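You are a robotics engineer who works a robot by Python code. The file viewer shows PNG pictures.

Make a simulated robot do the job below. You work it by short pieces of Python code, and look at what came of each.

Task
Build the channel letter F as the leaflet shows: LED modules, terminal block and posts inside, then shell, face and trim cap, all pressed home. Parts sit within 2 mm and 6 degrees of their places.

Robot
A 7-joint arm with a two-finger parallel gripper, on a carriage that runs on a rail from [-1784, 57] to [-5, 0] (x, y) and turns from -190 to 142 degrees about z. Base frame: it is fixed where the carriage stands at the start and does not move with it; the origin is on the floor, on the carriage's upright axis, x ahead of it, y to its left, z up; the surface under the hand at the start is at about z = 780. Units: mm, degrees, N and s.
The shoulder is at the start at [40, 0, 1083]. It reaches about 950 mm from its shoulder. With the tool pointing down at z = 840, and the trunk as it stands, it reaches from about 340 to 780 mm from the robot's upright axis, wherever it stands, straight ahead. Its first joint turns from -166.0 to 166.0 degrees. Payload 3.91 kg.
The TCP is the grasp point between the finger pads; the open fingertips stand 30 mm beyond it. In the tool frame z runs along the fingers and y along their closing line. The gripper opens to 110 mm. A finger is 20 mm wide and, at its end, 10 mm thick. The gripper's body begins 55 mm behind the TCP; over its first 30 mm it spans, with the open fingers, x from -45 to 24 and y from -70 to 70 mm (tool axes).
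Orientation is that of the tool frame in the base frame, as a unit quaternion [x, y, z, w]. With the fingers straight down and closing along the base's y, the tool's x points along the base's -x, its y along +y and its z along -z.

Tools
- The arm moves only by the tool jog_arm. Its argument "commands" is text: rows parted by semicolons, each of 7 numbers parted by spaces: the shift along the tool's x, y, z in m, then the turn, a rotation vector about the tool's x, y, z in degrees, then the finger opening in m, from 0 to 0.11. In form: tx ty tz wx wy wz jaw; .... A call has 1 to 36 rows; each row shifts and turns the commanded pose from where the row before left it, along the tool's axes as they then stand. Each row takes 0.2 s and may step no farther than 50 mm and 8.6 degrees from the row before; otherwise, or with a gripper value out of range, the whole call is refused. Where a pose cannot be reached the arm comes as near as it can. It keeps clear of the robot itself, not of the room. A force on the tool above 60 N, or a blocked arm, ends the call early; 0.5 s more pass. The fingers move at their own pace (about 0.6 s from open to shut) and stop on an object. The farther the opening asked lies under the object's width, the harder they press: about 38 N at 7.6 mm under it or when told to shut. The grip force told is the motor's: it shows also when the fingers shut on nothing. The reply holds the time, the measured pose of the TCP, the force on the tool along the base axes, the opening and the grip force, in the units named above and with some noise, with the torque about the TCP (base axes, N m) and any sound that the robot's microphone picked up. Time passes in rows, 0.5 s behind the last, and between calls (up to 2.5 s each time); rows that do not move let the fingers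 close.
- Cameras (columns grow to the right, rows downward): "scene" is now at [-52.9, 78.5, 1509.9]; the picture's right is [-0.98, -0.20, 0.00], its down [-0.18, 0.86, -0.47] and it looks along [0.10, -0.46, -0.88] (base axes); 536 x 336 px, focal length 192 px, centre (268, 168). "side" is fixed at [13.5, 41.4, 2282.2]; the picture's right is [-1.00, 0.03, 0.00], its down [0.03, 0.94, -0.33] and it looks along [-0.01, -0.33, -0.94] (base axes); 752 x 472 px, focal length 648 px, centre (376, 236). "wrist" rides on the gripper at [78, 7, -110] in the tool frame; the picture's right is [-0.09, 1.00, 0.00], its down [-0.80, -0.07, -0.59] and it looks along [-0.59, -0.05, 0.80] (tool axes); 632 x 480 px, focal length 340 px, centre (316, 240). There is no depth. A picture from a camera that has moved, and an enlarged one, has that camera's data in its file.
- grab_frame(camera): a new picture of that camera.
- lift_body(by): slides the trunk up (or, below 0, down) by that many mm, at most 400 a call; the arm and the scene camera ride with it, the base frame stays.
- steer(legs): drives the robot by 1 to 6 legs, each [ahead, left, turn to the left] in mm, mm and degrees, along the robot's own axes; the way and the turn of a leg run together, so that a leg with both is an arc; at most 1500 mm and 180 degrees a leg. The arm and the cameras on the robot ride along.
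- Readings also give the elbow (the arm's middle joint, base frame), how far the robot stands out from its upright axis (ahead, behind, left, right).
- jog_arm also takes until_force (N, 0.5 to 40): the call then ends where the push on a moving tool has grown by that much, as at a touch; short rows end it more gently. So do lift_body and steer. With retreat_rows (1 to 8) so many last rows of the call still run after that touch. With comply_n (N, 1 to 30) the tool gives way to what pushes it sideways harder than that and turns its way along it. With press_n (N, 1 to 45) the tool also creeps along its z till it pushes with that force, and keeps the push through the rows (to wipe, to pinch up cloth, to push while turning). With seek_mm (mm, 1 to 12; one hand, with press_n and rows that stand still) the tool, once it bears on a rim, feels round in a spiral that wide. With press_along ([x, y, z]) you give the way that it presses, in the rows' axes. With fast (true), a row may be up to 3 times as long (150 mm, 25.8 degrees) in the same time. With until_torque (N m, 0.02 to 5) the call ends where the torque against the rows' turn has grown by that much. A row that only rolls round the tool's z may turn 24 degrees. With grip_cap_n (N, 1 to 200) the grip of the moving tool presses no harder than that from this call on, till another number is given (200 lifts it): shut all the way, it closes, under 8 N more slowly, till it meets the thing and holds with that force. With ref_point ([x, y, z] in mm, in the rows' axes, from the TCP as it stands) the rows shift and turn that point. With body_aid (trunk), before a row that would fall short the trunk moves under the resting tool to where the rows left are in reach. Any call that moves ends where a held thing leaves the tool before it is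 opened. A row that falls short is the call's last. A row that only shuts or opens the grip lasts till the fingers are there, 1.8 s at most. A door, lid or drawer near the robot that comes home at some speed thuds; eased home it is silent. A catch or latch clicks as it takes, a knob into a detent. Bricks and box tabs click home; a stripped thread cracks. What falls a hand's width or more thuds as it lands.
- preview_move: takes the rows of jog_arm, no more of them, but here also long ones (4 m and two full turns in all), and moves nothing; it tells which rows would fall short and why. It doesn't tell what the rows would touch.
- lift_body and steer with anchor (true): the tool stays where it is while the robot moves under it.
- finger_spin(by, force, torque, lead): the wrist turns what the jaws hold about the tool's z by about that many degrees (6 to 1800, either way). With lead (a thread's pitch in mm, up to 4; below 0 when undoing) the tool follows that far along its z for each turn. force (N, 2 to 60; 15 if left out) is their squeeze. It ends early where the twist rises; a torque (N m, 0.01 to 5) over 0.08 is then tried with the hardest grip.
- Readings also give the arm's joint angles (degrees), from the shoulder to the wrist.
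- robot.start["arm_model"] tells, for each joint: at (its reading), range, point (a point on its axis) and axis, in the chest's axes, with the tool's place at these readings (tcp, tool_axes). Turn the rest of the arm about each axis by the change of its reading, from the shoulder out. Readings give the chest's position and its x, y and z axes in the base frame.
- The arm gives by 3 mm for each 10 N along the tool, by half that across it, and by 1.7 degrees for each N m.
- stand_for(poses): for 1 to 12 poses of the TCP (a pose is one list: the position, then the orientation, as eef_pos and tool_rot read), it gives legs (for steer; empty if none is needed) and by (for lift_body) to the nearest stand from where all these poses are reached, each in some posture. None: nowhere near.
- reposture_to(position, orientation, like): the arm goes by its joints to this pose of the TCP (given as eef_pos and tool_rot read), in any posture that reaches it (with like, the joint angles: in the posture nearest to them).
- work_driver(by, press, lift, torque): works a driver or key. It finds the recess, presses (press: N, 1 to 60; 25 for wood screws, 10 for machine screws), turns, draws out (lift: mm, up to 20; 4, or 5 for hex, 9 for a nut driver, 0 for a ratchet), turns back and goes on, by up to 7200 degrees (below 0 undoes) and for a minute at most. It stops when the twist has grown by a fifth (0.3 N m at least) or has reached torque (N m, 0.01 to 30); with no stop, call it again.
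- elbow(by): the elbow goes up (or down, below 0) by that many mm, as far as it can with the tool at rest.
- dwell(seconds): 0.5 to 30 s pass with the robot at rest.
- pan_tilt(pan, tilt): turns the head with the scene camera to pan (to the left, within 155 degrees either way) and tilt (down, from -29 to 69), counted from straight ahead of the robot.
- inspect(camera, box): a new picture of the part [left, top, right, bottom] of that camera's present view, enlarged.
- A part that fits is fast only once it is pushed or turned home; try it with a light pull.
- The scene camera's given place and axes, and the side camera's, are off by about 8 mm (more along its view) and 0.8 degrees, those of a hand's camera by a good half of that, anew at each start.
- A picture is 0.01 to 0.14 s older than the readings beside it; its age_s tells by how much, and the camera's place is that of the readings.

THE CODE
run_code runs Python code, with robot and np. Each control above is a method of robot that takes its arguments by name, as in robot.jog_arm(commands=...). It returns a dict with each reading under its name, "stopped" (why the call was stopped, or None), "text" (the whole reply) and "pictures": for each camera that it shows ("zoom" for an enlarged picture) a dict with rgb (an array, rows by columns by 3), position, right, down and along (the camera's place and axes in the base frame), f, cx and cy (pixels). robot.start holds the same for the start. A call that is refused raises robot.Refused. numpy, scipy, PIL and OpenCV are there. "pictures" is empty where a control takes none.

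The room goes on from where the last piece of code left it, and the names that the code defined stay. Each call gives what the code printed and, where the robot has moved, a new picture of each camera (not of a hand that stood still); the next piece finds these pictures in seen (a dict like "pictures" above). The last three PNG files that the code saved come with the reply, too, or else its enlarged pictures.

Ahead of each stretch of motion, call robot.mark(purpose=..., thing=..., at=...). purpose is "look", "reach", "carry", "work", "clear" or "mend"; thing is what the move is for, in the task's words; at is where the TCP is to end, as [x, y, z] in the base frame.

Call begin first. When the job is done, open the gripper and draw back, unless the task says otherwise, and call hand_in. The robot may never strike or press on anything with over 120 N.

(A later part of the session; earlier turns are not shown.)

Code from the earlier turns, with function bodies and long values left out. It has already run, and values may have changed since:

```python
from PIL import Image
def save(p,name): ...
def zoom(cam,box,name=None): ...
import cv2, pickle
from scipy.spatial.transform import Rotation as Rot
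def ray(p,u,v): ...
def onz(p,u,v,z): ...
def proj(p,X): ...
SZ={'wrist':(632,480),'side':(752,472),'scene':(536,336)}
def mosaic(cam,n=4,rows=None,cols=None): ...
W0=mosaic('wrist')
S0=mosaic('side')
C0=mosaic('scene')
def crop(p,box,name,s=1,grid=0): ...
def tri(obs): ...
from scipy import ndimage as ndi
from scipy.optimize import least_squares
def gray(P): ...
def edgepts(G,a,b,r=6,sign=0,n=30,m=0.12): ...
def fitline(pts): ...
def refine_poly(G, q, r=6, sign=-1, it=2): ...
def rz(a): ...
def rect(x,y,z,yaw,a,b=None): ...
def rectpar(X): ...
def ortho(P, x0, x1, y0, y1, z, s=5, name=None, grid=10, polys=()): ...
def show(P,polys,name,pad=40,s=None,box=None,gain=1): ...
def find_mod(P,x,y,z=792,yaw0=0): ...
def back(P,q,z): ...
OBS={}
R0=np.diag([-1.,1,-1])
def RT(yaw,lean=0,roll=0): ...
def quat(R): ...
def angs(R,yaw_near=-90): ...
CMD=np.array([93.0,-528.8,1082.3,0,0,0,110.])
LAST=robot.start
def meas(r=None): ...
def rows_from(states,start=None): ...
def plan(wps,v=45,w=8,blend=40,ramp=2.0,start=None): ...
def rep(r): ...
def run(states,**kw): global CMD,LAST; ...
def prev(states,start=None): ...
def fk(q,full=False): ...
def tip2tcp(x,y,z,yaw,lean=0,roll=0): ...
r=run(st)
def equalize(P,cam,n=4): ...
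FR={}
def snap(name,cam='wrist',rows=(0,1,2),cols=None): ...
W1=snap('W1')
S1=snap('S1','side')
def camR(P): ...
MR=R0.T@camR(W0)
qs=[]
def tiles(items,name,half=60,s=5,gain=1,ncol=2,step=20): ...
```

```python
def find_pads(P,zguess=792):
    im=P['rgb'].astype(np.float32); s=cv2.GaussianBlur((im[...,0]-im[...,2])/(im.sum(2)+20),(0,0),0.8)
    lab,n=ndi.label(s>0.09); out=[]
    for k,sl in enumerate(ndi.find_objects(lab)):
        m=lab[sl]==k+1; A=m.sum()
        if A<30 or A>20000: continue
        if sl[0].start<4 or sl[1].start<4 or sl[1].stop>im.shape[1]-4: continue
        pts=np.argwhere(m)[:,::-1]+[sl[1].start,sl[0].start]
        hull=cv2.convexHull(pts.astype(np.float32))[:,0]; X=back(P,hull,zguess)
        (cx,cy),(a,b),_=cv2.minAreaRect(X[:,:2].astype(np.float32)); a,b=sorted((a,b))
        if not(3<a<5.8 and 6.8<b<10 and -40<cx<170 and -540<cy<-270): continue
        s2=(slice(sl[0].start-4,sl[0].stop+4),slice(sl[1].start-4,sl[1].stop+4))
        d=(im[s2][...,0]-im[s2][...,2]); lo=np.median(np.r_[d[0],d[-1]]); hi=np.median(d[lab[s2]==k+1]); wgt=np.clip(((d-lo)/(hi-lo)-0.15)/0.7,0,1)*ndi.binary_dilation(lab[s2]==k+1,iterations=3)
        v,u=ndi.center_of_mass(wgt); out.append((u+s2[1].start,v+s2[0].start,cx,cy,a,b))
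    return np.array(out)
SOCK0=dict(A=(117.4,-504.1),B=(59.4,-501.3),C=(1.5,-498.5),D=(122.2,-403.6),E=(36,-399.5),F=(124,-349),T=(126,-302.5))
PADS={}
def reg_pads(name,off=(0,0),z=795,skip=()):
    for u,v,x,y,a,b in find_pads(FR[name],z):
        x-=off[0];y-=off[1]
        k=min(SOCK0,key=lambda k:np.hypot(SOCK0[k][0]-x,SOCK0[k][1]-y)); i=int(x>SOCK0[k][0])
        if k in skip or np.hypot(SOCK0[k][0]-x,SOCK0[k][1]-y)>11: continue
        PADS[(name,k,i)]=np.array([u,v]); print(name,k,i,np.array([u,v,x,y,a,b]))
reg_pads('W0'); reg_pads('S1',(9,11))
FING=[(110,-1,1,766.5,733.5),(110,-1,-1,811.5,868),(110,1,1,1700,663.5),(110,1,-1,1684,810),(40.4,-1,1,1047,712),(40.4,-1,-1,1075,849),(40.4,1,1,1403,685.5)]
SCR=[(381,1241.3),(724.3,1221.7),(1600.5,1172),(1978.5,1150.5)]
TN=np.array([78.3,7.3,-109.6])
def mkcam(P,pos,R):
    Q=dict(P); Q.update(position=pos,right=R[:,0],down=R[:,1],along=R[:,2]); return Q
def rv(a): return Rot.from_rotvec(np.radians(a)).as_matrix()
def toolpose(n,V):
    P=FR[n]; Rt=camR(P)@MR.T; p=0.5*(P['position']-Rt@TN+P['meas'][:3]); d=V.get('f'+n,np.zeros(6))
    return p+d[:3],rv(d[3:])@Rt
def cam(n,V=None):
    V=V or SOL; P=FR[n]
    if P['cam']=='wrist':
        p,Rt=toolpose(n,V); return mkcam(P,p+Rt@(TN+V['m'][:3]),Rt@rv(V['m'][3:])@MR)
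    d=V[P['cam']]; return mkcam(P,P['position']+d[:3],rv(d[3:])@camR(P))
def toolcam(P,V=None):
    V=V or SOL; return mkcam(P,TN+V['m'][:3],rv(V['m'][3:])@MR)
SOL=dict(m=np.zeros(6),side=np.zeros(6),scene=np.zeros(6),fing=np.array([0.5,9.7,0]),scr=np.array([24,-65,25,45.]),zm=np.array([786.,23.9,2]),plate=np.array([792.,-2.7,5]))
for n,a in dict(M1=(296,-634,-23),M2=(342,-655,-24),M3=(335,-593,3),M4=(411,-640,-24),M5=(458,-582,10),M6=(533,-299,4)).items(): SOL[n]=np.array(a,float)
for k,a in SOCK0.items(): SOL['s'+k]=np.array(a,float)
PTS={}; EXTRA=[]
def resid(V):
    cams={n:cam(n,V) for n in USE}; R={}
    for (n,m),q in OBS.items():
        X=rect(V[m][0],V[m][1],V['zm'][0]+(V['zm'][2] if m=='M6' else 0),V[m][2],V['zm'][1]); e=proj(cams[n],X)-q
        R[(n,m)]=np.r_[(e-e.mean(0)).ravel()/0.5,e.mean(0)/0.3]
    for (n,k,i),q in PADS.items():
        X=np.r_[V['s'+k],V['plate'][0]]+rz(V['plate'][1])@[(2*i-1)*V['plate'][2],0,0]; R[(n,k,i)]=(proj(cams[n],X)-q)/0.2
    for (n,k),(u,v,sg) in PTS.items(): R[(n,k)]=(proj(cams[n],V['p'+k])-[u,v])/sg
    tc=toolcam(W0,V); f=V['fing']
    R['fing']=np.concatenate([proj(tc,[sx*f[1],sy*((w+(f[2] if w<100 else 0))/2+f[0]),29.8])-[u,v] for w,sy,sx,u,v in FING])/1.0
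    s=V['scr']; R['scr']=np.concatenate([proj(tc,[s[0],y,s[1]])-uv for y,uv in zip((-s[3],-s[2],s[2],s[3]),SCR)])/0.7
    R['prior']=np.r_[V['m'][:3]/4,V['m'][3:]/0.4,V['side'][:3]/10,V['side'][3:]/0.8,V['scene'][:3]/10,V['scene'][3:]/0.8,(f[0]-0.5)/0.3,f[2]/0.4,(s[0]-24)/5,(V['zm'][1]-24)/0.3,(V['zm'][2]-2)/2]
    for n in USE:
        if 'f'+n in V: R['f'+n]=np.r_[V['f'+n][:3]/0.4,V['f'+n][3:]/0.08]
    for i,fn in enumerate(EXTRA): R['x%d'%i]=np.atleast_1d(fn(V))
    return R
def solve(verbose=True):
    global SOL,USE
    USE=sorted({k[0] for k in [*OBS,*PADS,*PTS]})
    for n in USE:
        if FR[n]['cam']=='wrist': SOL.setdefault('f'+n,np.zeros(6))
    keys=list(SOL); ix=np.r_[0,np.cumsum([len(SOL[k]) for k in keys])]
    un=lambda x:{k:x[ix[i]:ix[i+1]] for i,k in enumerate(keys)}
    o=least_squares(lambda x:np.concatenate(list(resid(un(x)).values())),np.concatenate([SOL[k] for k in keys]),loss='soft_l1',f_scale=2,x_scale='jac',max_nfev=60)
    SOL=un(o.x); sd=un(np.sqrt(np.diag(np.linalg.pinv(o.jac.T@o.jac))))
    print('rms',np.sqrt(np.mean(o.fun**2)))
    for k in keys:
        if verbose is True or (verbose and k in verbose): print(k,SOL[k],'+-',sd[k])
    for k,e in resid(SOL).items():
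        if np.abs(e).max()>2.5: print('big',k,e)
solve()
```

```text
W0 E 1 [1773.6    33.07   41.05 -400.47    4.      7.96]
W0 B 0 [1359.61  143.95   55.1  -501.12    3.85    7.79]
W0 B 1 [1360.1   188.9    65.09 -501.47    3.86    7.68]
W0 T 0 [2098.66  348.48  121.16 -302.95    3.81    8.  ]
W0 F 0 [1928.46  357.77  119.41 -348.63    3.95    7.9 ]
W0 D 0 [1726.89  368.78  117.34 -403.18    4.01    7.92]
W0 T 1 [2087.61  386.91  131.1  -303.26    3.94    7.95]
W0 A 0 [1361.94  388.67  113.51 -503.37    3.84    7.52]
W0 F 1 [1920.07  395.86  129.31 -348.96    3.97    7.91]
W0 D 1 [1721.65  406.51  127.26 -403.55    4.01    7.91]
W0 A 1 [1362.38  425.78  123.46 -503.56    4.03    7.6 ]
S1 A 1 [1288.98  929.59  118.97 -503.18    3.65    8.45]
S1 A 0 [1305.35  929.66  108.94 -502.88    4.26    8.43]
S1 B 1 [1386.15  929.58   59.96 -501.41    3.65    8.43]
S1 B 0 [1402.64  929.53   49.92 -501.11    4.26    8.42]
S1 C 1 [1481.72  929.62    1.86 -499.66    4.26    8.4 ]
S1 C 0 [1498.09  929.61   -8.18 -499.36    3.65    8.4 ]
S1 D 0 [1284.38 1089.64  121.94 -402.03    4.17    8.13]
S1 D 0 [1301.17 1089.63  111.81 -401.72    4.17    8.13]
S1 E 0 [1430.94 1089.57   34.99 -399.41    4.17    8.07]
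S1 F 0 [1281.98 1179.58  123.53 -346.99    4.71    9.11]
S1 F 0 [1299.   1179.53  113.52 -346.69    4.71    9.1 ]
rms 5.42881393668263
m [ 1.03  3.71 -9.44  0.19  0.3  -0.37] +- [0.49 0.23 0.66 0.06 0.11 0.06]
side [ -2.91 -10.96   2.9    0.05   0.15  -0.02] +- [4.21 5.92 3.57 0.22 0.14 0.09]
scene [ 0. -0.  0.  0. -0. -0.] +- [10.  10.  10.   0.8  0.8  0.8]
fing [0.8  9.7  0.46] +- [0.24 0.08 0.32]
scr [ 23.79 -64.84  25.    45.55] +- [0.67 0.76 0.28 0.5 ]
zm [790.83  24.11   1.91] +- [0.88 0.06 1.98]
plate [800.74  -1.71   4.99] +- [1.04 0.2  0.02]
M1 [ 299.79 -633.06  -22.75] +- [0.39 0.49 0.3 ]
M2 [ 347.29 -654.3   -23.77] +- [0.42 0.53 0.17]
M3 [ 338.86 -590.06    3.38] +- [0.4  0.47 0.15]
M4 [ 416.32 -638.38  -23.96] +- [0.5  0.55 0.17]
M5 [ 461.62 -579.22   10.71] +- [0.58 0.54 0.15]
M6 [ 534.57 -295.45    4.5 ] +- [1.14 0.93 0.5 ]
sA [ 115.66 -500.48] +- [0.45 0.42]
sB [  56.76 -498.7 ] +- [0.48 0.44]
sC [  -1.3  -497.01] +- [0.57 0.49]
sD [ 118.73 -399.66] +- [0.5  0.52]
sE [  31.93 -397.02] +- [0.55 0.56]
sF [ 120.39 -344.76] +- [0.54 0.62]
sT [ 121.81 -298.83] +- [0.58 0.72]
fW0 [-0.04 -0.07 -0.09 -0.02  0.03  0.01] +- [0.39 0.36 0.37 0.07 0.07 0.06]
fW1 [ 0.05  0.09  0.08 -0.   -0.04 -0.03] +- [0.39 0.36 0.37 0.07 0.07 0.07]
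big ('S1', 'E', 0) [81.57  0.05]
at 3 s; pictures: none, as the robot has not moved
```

```python
def pad_obs(name,ks='ABCDEFT',verbose=False):
    if FR[name]['cam']=='wrist': SOL.setdefault('f'+name,np.zeros(6))
    P=cam(name); H,Wd=P['rgb'].shape[:2]; got=[]
    for k in ks:
        for i in (0,1):
            X=np.r_[SOL['s'+k],SOL['plate'][0]]+rz(SOL['plate'][1])@[(2*i-1)*5,0,0]
            q=proj(P,rect(*X,SOL['plate'][1],10,15)); q0=proj(P,rect(*X,SOL['plate'][1],4,8))
            if (X-P['position'])@P['along']<20 or q.min()<0 or q[:,0].max()>Wd-2 or q[:,1].max()>H-2: continue
            x0,y0=q.min(0).astype(int);x1,y1=q.max(0).astype(int)+2
            im=P['rgb'][y0:y1,x0:x1].astype(np.float32); d=im[...,0]-im[...,2]
            roi=cv2.fillPoly(np.zeros(d.shape,np.uint8),[np.round(q-[x0,y0]).astype(np.int32)],1)>0
            lo=np.percentile(d[roi],30);hi=np.percentile(d[roi],92)
            if hi-lo<40: continue
            w=np.clip(((d-lo)/(hi-lo)-0.15)/0.7,0,1)*roi; A=cv2.contourArea(q0.astype(np.float32))
            if verbose: print(k,i,w.sum()/A)
            if abs(w.sum()/A-1)>(0.06 if A>400 else 0.15): continue
            v,u=ndi.center_of_mass(w); PADS[(name,k,i)]=np.array([u+x0,v+y0]); got.append((k,i,(onz(P,u+x0,v+y0,X[2])-X)[:2]))
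    print(name,'pads',' '.join('%s%d%s'%g for g in got))
PADS.clear(); pad_obs('W0'); pad_obs('S1','ABCDEF'); solve()
P=cam('W1'); 
def box(x,y,z,yaw,a,b,h,P):
    t=proj(P,rect(x,y,z,yaw,a,b));u=proj(P,rect(x,y,z-h,yaw,a,b)); return [t,u]+[np.array([t[i],u[i]]) for i in range(4)]
show(P,box(*SOL['M4'][:2],SOL['zm'][0],SOL['M4'][2],24,24,11,P)+box(*SOL['M2'][:2],SOL['zm'][0],SOL['M2'][2],24,24,11,P),'a.png',s=2)
P=cam('W0');zp=SOL['plate'][0];ya=SOL['plate'][1]
show(P,box(*SOL['sB'],zp+4,ya,29,29,4,P)+box(*SOL['sD'],zp+4,ya,29,29,4,P),'b.png',s=2.4)
```

```text
W0 pads D0[ 0.01 -0.01] D1[-0.01 -0.01] E1[-0.04 -0.01] F0[0.02 0.  ] F1[ 0. -0.] T0[ 0.01 -0.  ] T1[-0.01  0.  ]
S1 pads A0[0.05 0.04] A1[-0.01  0.  ] B0[-0.1  -0.08] B1[-0.08 -0.05] C0[ 0.03 -0.01] C1[-0.03  0.02] D0[0.   0.09] D1[-0.02  0.1 ] E0[-0.31  0.01] E1[-0.29  0.01] F0[-0.13  0.04] F1[-0.13  0.07]
rms 0.3719465115695417
m [ 1.02  3.73 -9.4   0.2   0.3  -0.36] +- [0.51 0.23 0.66 0.06 0.11 0.06]
side [ 2.4  -1.31  0.3  -0.3   0.32 -0.11] +- [5.23 5.09 3.63 0.18 0.18 0.1 ]
scene [ 0. -0. -0.  0.  0.  0.] +- [10.  10.  10.   0.8  0.8  0.8]
fing [0.79 9.7  0.47] +- [0.24 0.08 0.32]
scr [ 23.73 -64.76  25.02  45.59] +- [0.67 0.76 0.28 0.5 ]
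zm [790.79  24.11   1.86] +- [0.91 0.06 1.98]
plate [799.46  -1.72   5.  ] +- [1.25 0.24 0.02]
M1 [ 299.8  -633.15  -22.75] +- [0.4  0.49 0.3 ]
M2 [ 347.29 -654.4   -23.76] +- [0.42 0.53 0.17]
M3 [ 338.85 -590.13    3.38] +- [0.4  0.47 0.15]
M4 [ 416.31 -638.46  -23.95] +- [0.5  0.56 0.17]
M5 [ 461.59 -579.27   10.72] +- [0.59 0.54 0.15]
M6 [ 534.27 -295.15    4.49] +- [1.17 0.95 0.5 ]
sA [ 115.92 -500.52] +- [0.45 0.45]
sB [  56.85 -498.8 ] +- [0.52 0.47]
sC [  -1.19 -497.01] +- [0.62 0.51]
sD [ 119.03 -399.38] +- [0.5  0.53]
sE [  31.93 -396.74] +- [0.57 0.57]
sF [ 120.69 -344.33] +- [0.55 0.64]
sT [ 122.11 -298.26] +- [0.59 0.76]
fW0 [-0.05 -0.06 -0.09 -0.03  0.04  0.02] +- [0.39 0.36 0.38 0.07 0.07 0.06]
fW1 [ 0.04  0.06  0.09 -0.01 -0.03 -0.03] +- [0.39 0.36 0.38 0.07 0.07 0.07]
at 3 s; pictures: a.png, b.png
```

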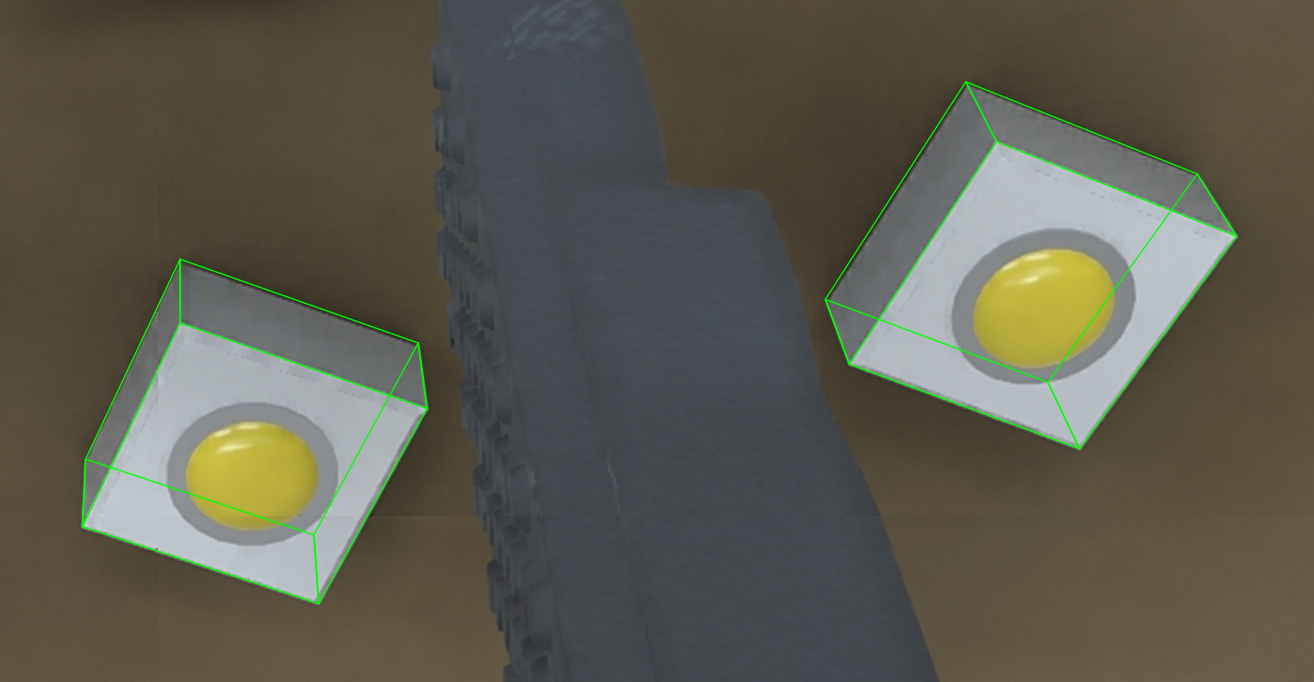

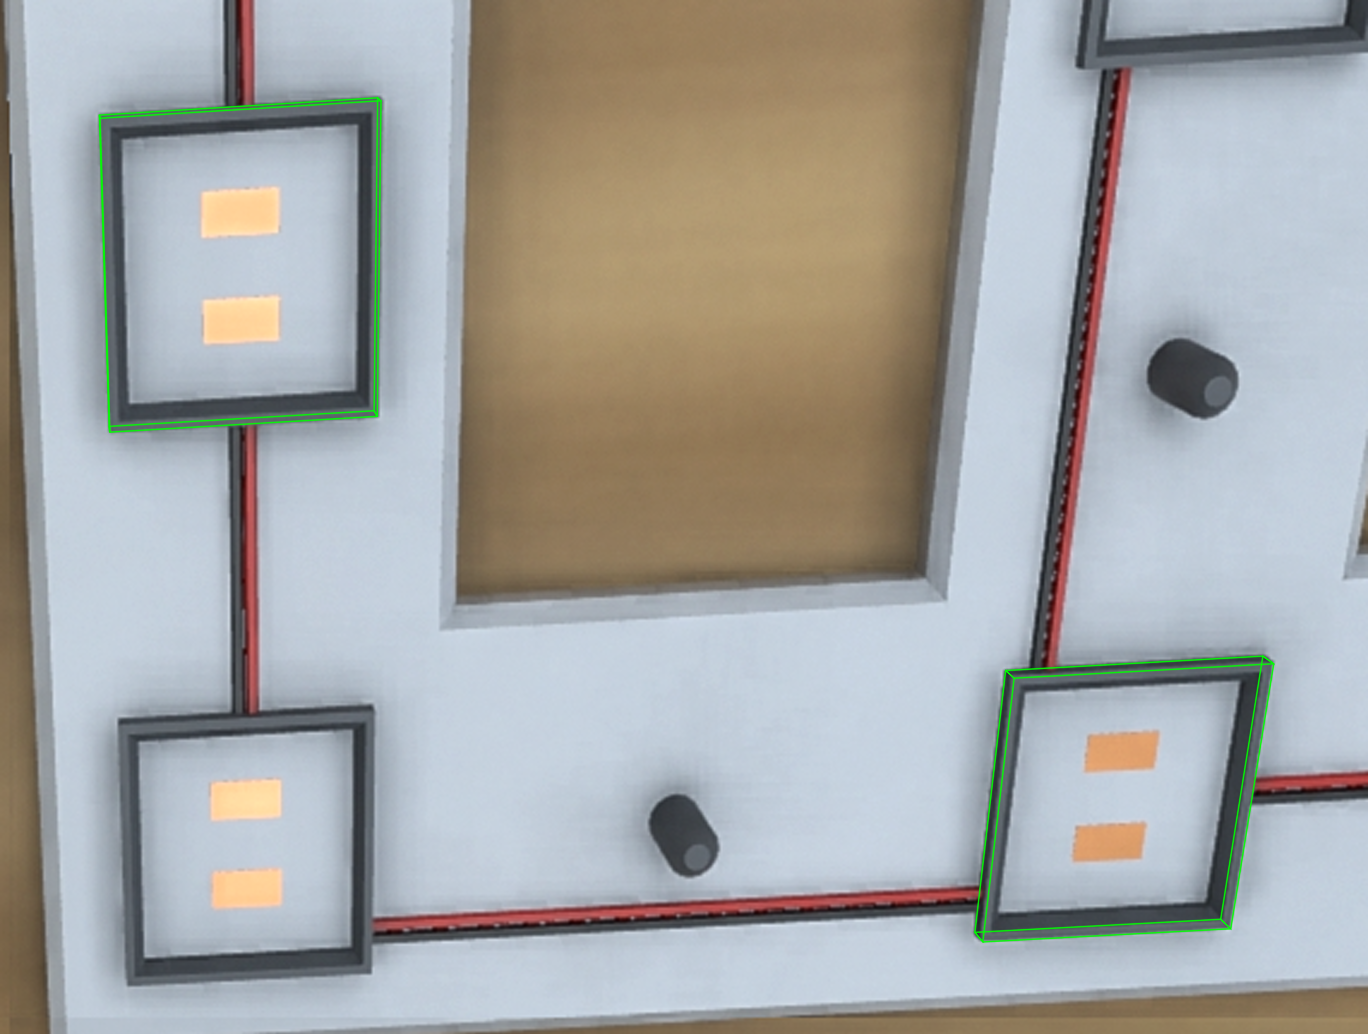

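```python
def truepose(n):
    p,R=toolpose(n,SOL); return np.array([*p,*angs(R,CMD[3]),CMD[6]])
CMD=truepose('W1'); print(CMD)
m=SOL['M3']
robot.mark(purpose='reach',thing='LED module',at=[m[0],m[1],815.5])
r=run(plan([[m[0],m[1],815.5,m[2]-90,0,0,34]],v=30))
```

```text
[ 337.13 -591.16  875.28  -87.01    0.16    0.04   40.  ]
t 4.3 stop None | meas [ 336.6  -590.8   814.4   -86.6    -0.33   -0.15   34.7 ] | err [-2.25 -0.67 -1.1   0.02 -0.33 -0.15] | F [-0.4, 0.2, 0.2] T [0.01, -0.02, -0.01] grip 0.0
    joint angles: [62.9, 63.4, -0.7, 65.9, 0.7, 50.4, 22.9] / joints allow a turn about the tool's z of: [170.0, -220.0]
at 4 s; pictures: scene, wrist, side
```

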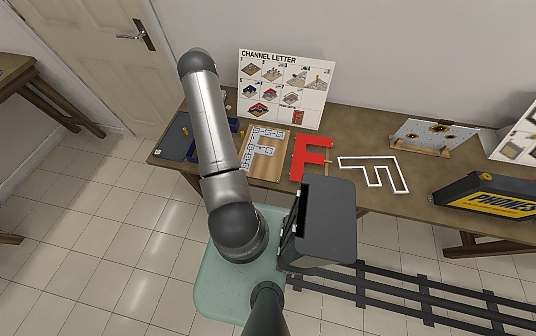

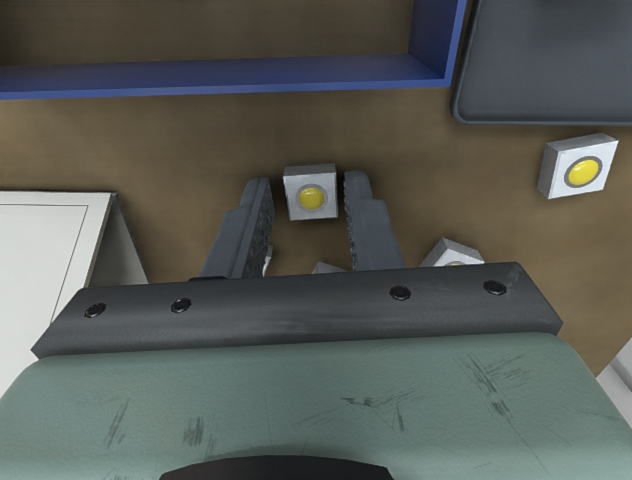

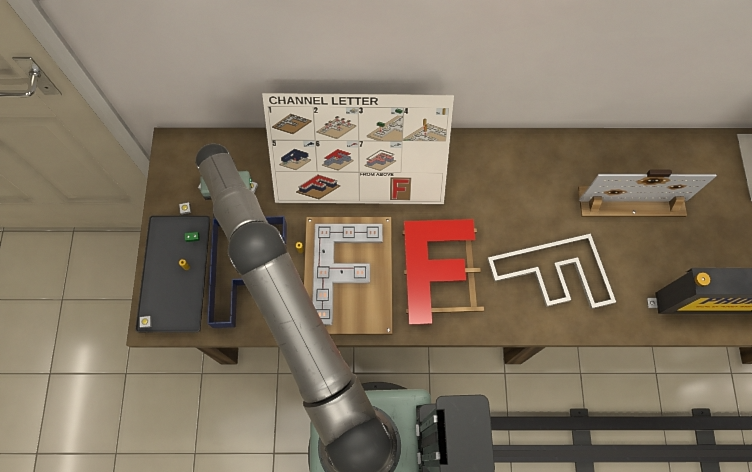

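```python
def mod_obs(name,ms):
    SOL.setdefault('f'+name,np.zeros(6)); P=cam(name); qs=[]
    for m in ms:
        z=SOL['zm'][0]+(SOL['zm'][2] if m=='M6' else 0)
        q=find_mod(P,*SOL[m][:2],z,SOL[m][2]); OBS[(name,m)]=q; qs.append(q); print(name,m,rectpar(back(P,q,z)),SOL[m])
    return qs
def raw(n):
    P=FR[n]; Rt=camR(P)@MR.T; return np.r_[P['position']-Rt@TN,angs(Rt,P['cmd'][3])]
W2=snap('W2',rows=(0,1)); qs=mod_obs('W2',['M3','M5']); solve(['m','zm','M3','fW0','fW1','fW2','plate'])
for n in('W0','W1','W2'): print(n,raw(n),FR[n]['meas'],truepose(n))
p,R=toolpose('W2',SOL); print('module top in tool',R.T@(np.r_[SOL['M3'][:2],SOL['zm'][0]]-p))
print(fk(W2['q'])[0]+LAST['chest position'])
show(W2,qs[:1],'a.png',pad=200,s=1.3)
```

```text
W2 M3 [ 338.37 -590.51  790.79    3.37    1.55   23.67   24.12] [ 338.85 -590.13    3.38]
W2 M5 [ 461.28 -579.62  790.79   10.76   10.76   24.07   24.06] [ 461.59 -579.27   10.72]
rms 1.261301633869176
m [ 0.92  3.73 -9.48  0.19  0.34 -0.36] +- [0.47 0.21 0.65 0.05 0.09 0.05]
zm [790.84  24.08   1.9 ] +- [0.77 0.06 1.98]
plate [799.51  -1.74   5.  ] +- [1.18 0.23 0.02]
M3 [ 338.6  -590.23    3.22] +- [0.3  0.43 0.12]
fW0 [-0.02 -0.1  -0.07 -0.04  0.02  0.01] +- [0.38 0.36 0.37 0.07 0.07 0.06]
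fW1 [-0.17 -0.08  0.16 -0.01 -0.03 -0.03] +- [0.29 0.28 0.29 0.07 0.07 0.06]
fW2 [ 0.19  0.19 -0.09  0.01 -0.02  0.01] +- [0.29 0.29 0.31 0.07 0.06 0.06]
big ('W2', 'M3') [-9.13  1.09 -2.62 -0.31 -4.17 -0.13 15.92 -0.65  0.39 -0.17]
W0 [  93.6 -529.1 1082.     0.     0.     0. ] [  93.  -529.3 1082.7    0.     0.     0.   109.8] [  93.28 -529.3  1082.28    0.01    0.02    0.04   34.  ]
W1 [ 337.47 -590.55  874.87  -86.99    0.18    0.07] [ 336.7  -591.9   875.5   -87.08    0.08    0.08   40.7 ] [ 336.91 -591.3   875.34  -87.02    0.17    0.05   34.  ]
W2 [ 336.86 -590.87  815.48  -86.54   -0.36   -0.04] [ 336.6  -590.8   814.4   -86.6    -0.33   -0.15   34.7 ] [ 336.92 -590.65  814.85  -86.53   -0.35   -0.06   34.  ]
module top in tool [ 0.46  1.68 24.01]
[ 336.31 -589.98  815.41]
at 4 s; pictures: a.png
```

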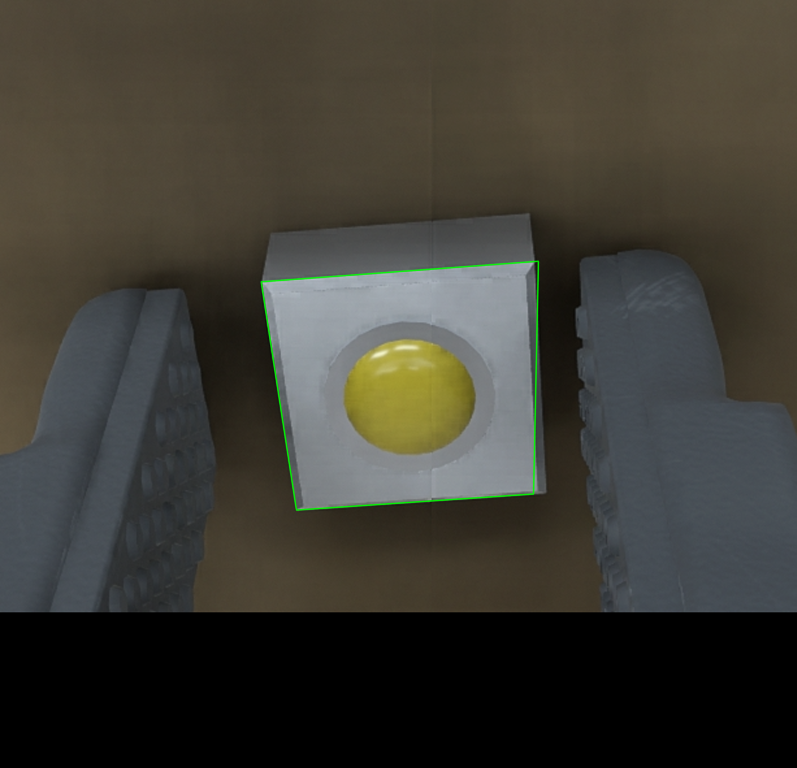

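```python
del OBS[('W2','M3')]
def compose(base,a,b):
    Ra=RT(*a[3:6]);Rb=RT(*b[3:6]);R=RT(*base[3:6])
    return np.r_[base[:3]+R@Ra.T@(b[:3]-a[:3]),angs(R@Ra.T@Rb,b[3]),b[6]]
CMD=compose(np.array([335,-592,875,-87,0,0,40.]),np.array([337.13,-591.16,875.28,-87.01,0.16,0.04,40]),CMD); print(CMD)
def jaw(w,**kw):
    s=CMD.copy(); s[6]=w; return run([s],**kw)
r=jaw(0)
if 19<r['opening']<26:
    s=SOL['sC']; ya=SOL['plate'][1]-90
    robot.mark(purpose='carry',thing='LED module',at=[s[0],s[1],835])
    r=run(plan([[CMD[0],CMD[1]+5,900,CMD[3],0,0,0],[270,-535,905,-88,0,0,0],[s[0],s[1],890,ya,0,0,0],[s[0],s[1],844,ya,0,0,0]],blend=30))
```

```text
[ 336.77 -591.14  815.22  -86.61   -0.16   -0.04   34.  ]
t 4.8 stop None | meas [ 336.6  -590.7   814.4   -86.6    -0.33   -0.15   22.8 ] | err [-0.17  0.44 -0.82  0.01 -0.17 -0.11] | F [0.5, -0.7, -0.9] T [0.01, 0.03, 0.02] grip 38.0
    mean force: [-0.38, 0.15, 0.23] / joint angles: [62.9, 63.4, -0.7, 65.9, 0.7, 50.4, 22.9] / joints allow a turn about the tool's z of: [170.0, -220.0]
t 7.9 stop None | meas [   0.1  -497.3   844.7   -91.62    0.      0.     22.8 ] | err [ 1.42 -0.25  0.7   0.12  0.    0.  ] | F [-0.2, -0.2, -0.2] T [0.02, -0.03, 0.01] grip 37.8
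    joint angles: [93.4, 42.1, -1.6, 107.2, 2.2, 30.8, -4.9] / joints allow a turn about the tool's z of: [220.0, -210.0]
at 8 s; pictures: scene, wrist, side
```

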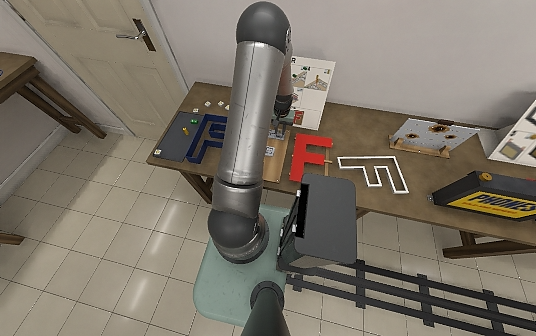

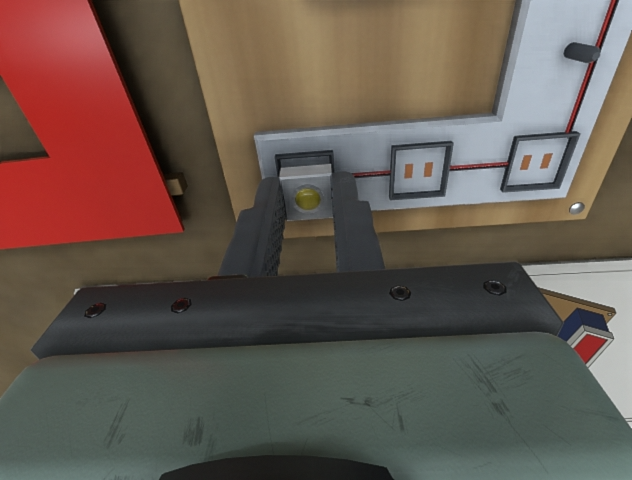

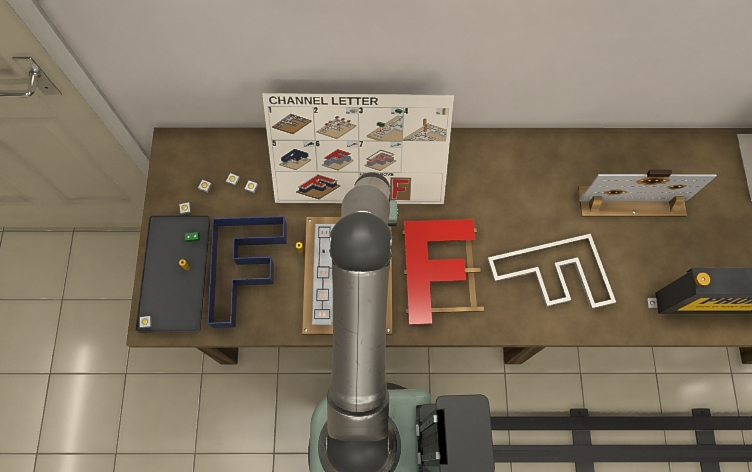

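```python
W3=snap('W3',rows=(0,1)); pad_obs('W3','AB')
def layout(V):
    Rm=rz(V['plate'][1])[:2,:2]; L={k:(V['s'+k]-V['sA'])@Rm for k in 'BCDEFT'}
    return np.array([L['B'][1],L['C'][1],L['D'][0],L['F'][0],L['T'][0],L['E'][1]-L['D'][1]])/0.02
EXTRA[:]=[layout]
solve()
for n in('W3',): print(n,raw(n),FR[n]['meas'],truepose(n))
P=cam('W3'); zp=SOL['plate'][0];ya=SOL['plate'][1]
tc=toolcam(W3)
def tbox(x,y,z,a,b,h,tc,lean=0,yaw=0):
    Rl=Rot.from_euler('Y',-lean,degrees=True).as_matrix()
    t=proj(tc,rect(0,0,0,yaw,a,b)@Rl.T+[x,y,z]);u=proj(tc,rect(0,0,h,yaw,a,b)@Rl.T+[x,y,z]); return [t,np.array([t[0],u[0],u[3],t[3]])]
show(P,[proj(P,rect(*SOL['sC'],zp+4,ya,29)),proj(P,rect(*SOL['sB'],zp+4,ya,29))]+tbox(0.46,0,24,24,24,11,tc),'a.png',pad=60,s=1.7)
```

```text
W3 pads A0[0.4  0.71] A1[0.43 0.72] B0[0.26 0.7 ] B1[0.29 0.71]
rms 0.37232545818218693
m [ 0.94  3.82 -9.32  0.21  0.3  -0.33] +- [0.42 0.21 0.56 0.05 0.09 0.05]
side [ 1.28 -2.62  0.21 -0.25  0.27 -0.13] +- [3.96 4.23 2.61 0.16 0.14 0.07]
scene [ 0.  0. -0.  0. -0. -0.] +- [10.  10.  10.   0.8  0.8  0.8]
fing [0.76 9.68 0.51] +- [0.21 0.08 0.29]
scr [ 23.5  -64.52  25.09  45.72] +- [0.59 0.66 0.25 0.46]
zm [790.63  24.11   1.88] +- [0.7  0.05 1.98]
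plate [799.54  -1.77   5.01] +- [0.77 0.06 0.01]
M1 [ 299.74 -633.2   -22.78] +- [0.3  0.43 0.3 ]
M2 [ 347.22 -654.48  -23.8 ] +- [0.32 0.45 0.16]
M3 [ 338.83 -590.22    3.34] +- [0.3  0.41 0.14]
M4 [ 416.24 -638.6   -23.99] +- [0.38 0.47 0.17]
M5 [ 461.56 -579.45   10.71] +- [0.43 0.46 0.11]
M6 [ 534.48 -295.45    4.45] +- [0.99 0.77 0.5 ]
sA [ 115.94 -500.42] +- [0.28 0.38]
sB [  56.85 -498.6 ] +- [0.27 0.38]
sC [  -1.16 -496.8 ] +- [0.33 0.4 ]
sD [ 119.07 -399.33] +- [0.32 0.38]
sE [  31.99 -396.63] +- [0.33 0.41]
sF [ 120.77 -344.31] +- [0.35 0.43]
sT [ 122.2  -298.25] +- [0.38 0.49]
fW0 [-0.06  0.02 -0.04 -0.01  0.04  0.01] +- [0.35 0.33 0.34 0.06 0.07 0.05]
fW1 [ 0.03  0.01  0.   -0.02 -0.04 -0.04] +- [0.3  0.29 0.3  0.07 0.07 0.06]
fW2 [ 0.11  0.36  0.12  0.01 -0.02  0.01] +- [0.3  0.31 0.32 0.08 0.07 0.07]
fW3 [-0.07 -0.39 -0.08 -0.01 -0.   -0.07] +- [0.32 0.35 0.34 0.08 0.07 0.06]
big fing [-0.26  0.26 -0.53  0.83 -0.21 -0.62 -0.41 -2.63  1.22  0.35 -0.02  1.23  0.27 -0.11]
W3 [  -0.55 -496.94  843.9   -91.55    0.07   -0.03] [   0.1  -497.3   844.7   -91.62    0.      0.     22.8 ] [  -0.3  -497.51  844.22  -91.62    0.06   -0.03    0.  ]
at 8 s; pictures: a.png
```

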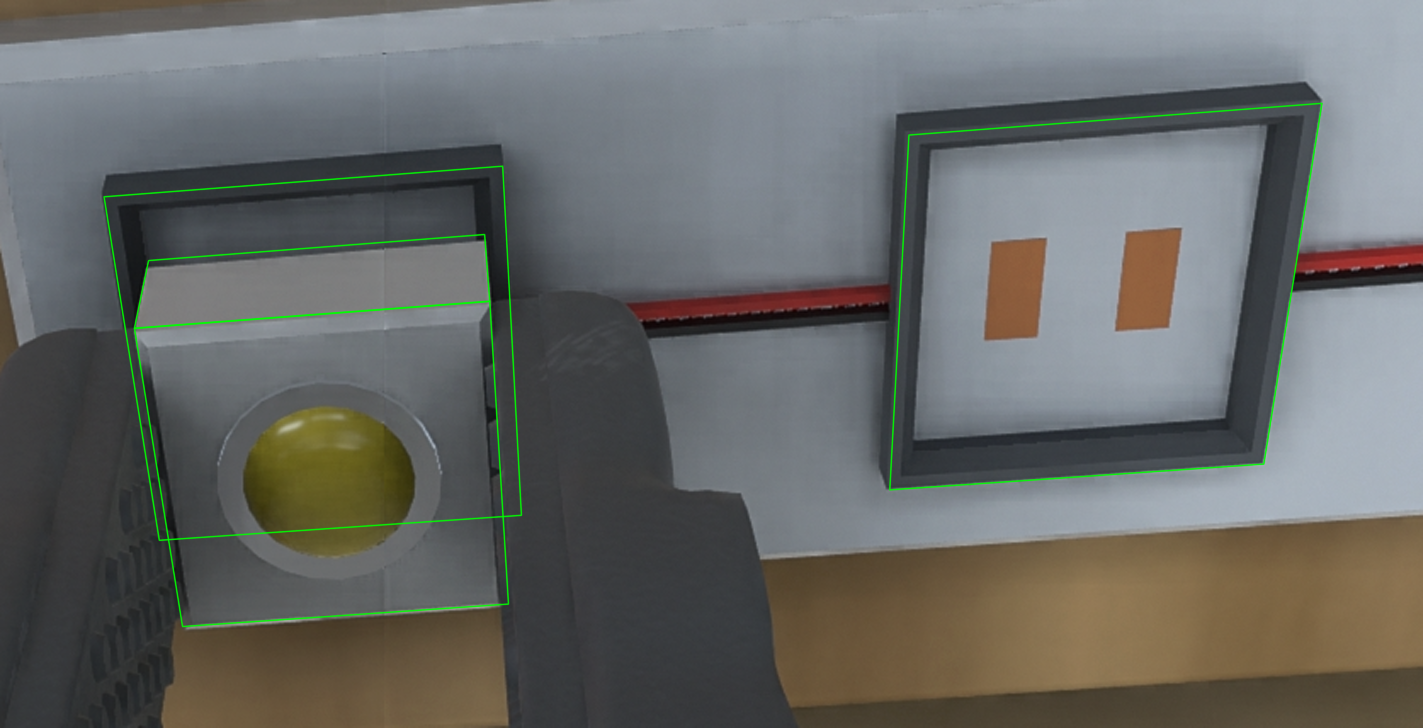

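```python
robot.mark(purpose='carry',thing='LED module',at=[-1.2,-497.1,834.3])
t=CMD.copy(); t[0]-=0.5; t[1]+=0.15; t[3]=-91.8
st=[np.r_[t[:2],z,t[3:]] for z in (841,838.5,836.5,834.5,833,831.5)]
r=run(st,until_force=6)
```

```text
t 9.7 stop stopped in row 6: the force on the tool changed by as much as was asked; the commanded pose now lies on the row's line, as far along as the tool got | meas [  -0.8  -496.8   835.8   -91.78   -0.16   -0.16   22.8 ] | err [ 1.02  0.1   4.3   0.02 -0.16 -0.16] | F [0.5, 0.4, 0.0] T [-0.04, -0.04, 0.03] grip 38.0
    joint angles: [93.7, 43.0, -1.4, 107.5, 2.5, 29.3, -5.3] / joints allow a turn about the tool's z of: [230.0, -210.0] / heard: snap / stopped in row 6: the force on the tool changed by as much as was asked; the commanded pose now lies on the row's line, as far along as the tool got
at 10 s; pictures: scene, wrist, side
```

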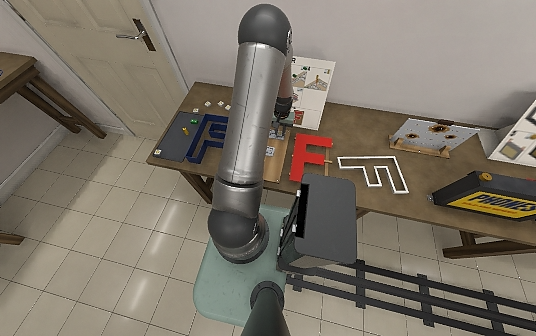

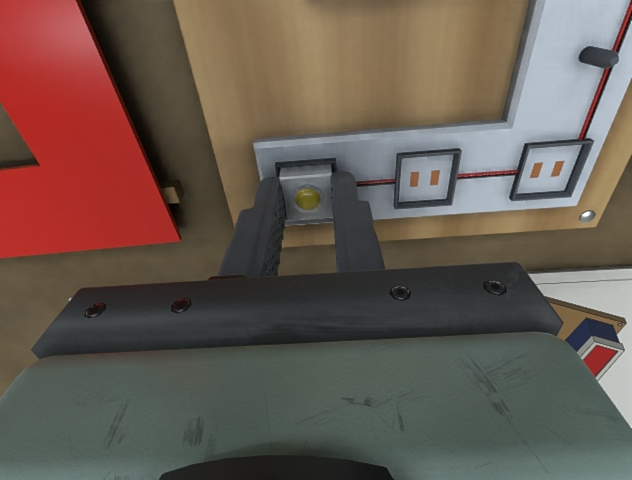

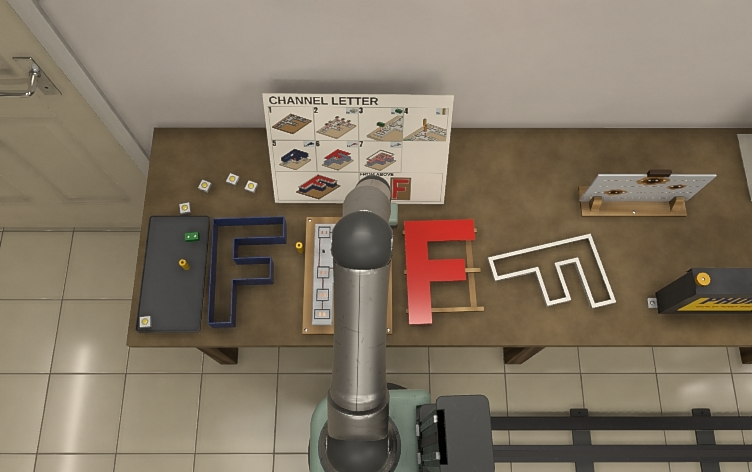

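```python
CMD[2]=835.5
W4=snap('W4',rows=(1,)); pad_obs('W4','AB'); solve(['m','plate','fW4','zm'])
print(raw('W4'),truepose('W4'))
P=cam('W4'); zp=SOL['plate'][0];ya=SOL['plate'][1]; tc=toolcam(W4)
show(P,[proj(P,rect(*SOL['sC'],zp+4,ya,29))]+tbox(0.4,0,24,24,24,11,tc),'a.png',pad=60,s=2.4)
```

```text
W4 pads A0[0.4  0.44] A1[0.41 0.46] B0[0.45 0.35] B1[0.46 0.36]
rms 0.37494819407909624
m [ 0.87  3.83 -9.18  0.21  0.3  -0.32] +- [0.41 0.2  0.54 0.05 0.09 0.05]
zm [790.58  24.1    1.88] +- [0.68 0.05 1.98]
plate [799.47  -1.77   5.  ] +- [0.71 0.05 0.01]
fW4 [-0.32 -0.18  0.05 -0.01 -0.02 -0.07] +- [0.26 0.27 0.29 0.08 0.07 0.05]
big fing [-0.28  0.31 -0.54  0.84 -0.2  -0.69 -0.37 -2.73  1.21  0.37 -0.    1.21  0.23 -0.14]
[  -0.85 -496.46  834.16  -91.52   -0.35   -0.23] [  -1.14 -496.81  835.03  -91.58   -0.36   -0.25    0.  ]
at 10 s; pictures: a.png
```

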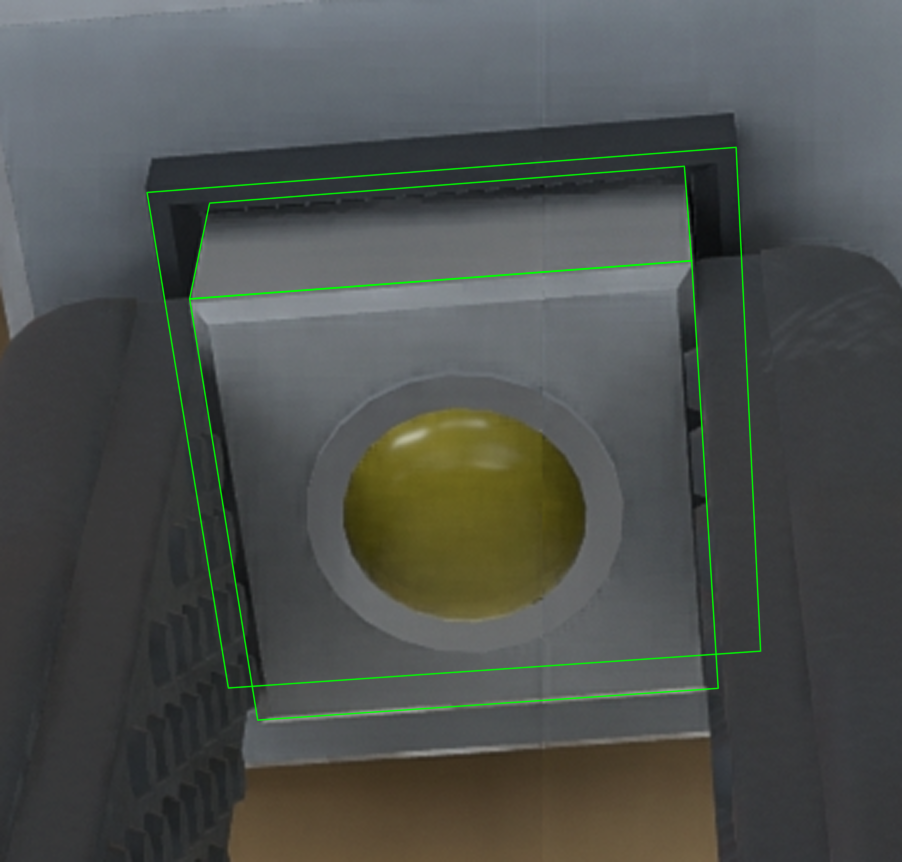

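```python
def dz(*zs,**kw): return run([CMD+[0,0,z,0,0,0,0] for z in zs],**kw)
robot.mark(purpose='work',thing='LED module',at=[-1.2,-497.1,834.3])
r=dz(-3,-5.5)
r=dz(3.5,6.5)
```

```text
t 10.2 stop None | meas [  -0.9  -496.8   835.8   -91.62   -0.24   -0.25   22.8 ] | err [ 0.92  0.1   5.8   0.18 -0.24 -0.25] | F [3.1, 2.7, 13.3] T [0.03, -0.05, 0.0] grip 38.2
    joint angles: [93.8, 43.2, -1.4, 107.3, 2.5, 29.4, -5.4] / joints allow a turn about the tool's z of: [230.0, -210.0]
t 10.8 stop None | meas [  -0.9  -496.8   835.8   -91.62   -0.24   -0.25   22.8 ] | err [ 0.92  0.1  -0.7   0.18 -0.24 -0.25] | F [3.3, 0.0, -3.1] T [-0.1, -0.07, 0.01] grip 38.1
    joint angles: [93.8, 43.0, -1.4, 107.5, 2.6, 29.4, -5.4] / joints allow a turn about the tool's z of: [230.0, -210.0]
at 11 s; pictures: scene, wrist, side
```

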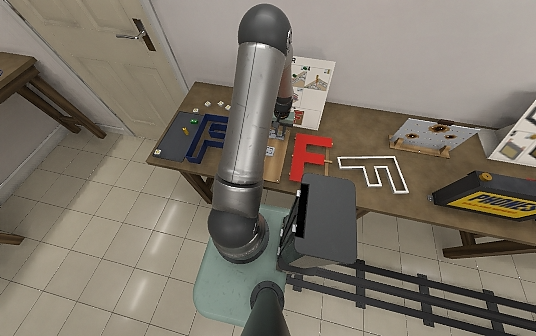

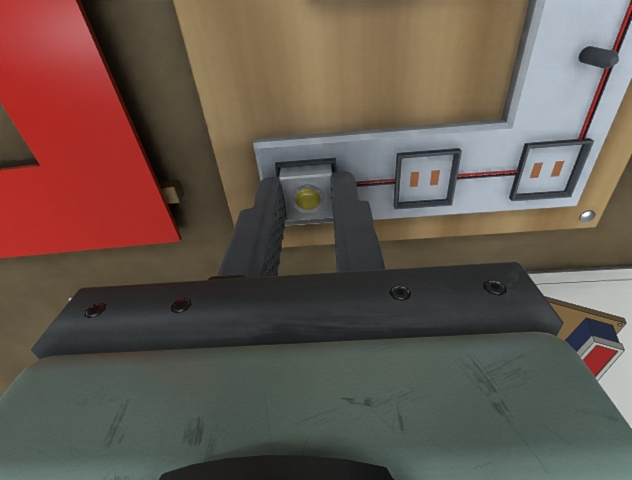

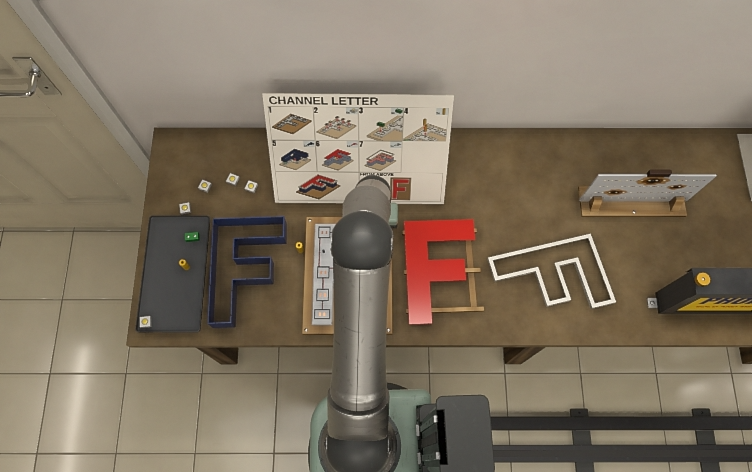

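```python
P1,P2,P0,PS=cam('W1'),cam('W2'),cam('W0'),cam('S1')
print(onz(P1,158*4,149*4,781),onz(P2,111*4,193*4,781),onz(P0,1120,790,781))
BL=onz(PS,1030+120/1.7,360+765/1.7,781);BR=onz(PS,1030+1267/1.7,360+775/1.7,781);print(BL,BR,np.linalg.norm(BL-BR))
for z in (1030,1045,1060):
    a=onz(PS,1030+35/1.7,360+24/1.7,z);b=onz(PS,1030+1335/1.7,360+36/1.7,z);print(a,b,np.linalg.norm(a-b),np.linalg.norm(a-BL))
TL=onz(PS,1030+35/1.7,360+24/1.7,1042);TR=onz(PS,1030+1335/1.7,360+36/1.7,1042)
LEAF=np.array([(BL*(1-u)+BR*u)*(1-v)+(TL*(1-u)+TR*u)*v for u in np.linspace(0,1,60) for v in np.linspace(0,1,60)])
HB=[((-10,-35,-55),(10,35,30)),((-24,-60,-85),(24,60,-55)),((-45,-35,-135),(0,35,-55)),((-36,-62,-135),(36,62,-78)),((0,-15,-150),(108,40,-95)),((-48,-48,-250),(48,48,-135))]
def clear(s,pts=LEAF):
    L=(pts-s[:3])@RT(*s[3:6]); return [round(float(np.linalg.norm(np.maximum(0,np.maximum(np.array(a)-L,L-b)),axis=1).min())) for a,b in HB]
for yaw,l in((-112.8,0),(-112.8,-8),(-112.8,-12),(-22.8,0),(-22.8,6)):
    print(yaw,l,[clear(np.r_[tip2tcp(299.7,-633.2,z,yaw,l),yaw,l,0]) for z in (785,815)])
print(clear(np.r_[tip2tcp(347.2,-654.5,785,-113.8),-113.8,0,0]))
C1=snap('C1','scene',rows=(0,1,2),cols=(1,2)); crop(C1,[1000,300,1350,750],'a.png',2)
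crop(S1,[720,480,1100,860],'b.png',2)
```

```text
[ 237.84 -590.49  781.  ] [ 236.8  -590.82  781.  ] [ 241.87 -589.55  781.  ]
[ 239.6  -590.43  781.  ] [-181.88 -573.56  781.  ] 421.81918543241324
[ 235.11 -748.69 1030.  ] [-189.09 -731.59 1030.  ] 424.54566706846964 295.07325164467267
[ 232.47 -739.25 1045.  ] [-186.65 -722.36 1045.  ] 419.45774224793666 303.14255053528694
[ 229.83 -729.81 1060.  ] [-184.21 -713.13 1060.  ] 414.36981742740375 312.03322053357937
-112.8 0 [[26, 7, 14, 8, 59, 24], [26, 22, 14, 22, 69, 38]]
-112.8 -8 [[28, 19, 18, 23, 72, 47], [27, 33, 21, 37, 83, 62]]
-112.8 -12 [[29, 25, 20, 30, 78, 58], [27, 39, 27, 45, 90, 73]]
-22.8 0 [[43, 24, 50, 7, 34, 24], [40, 19, 50, 7, 48, 38]]
-22.8 6 [[52, 35, 61, 21, 37, 28], [48, 30, 59, 18, 51, 41]]
[74, 46, 61, 39, 98, 49]
at 11 s; pictures: a.png, b.png
```

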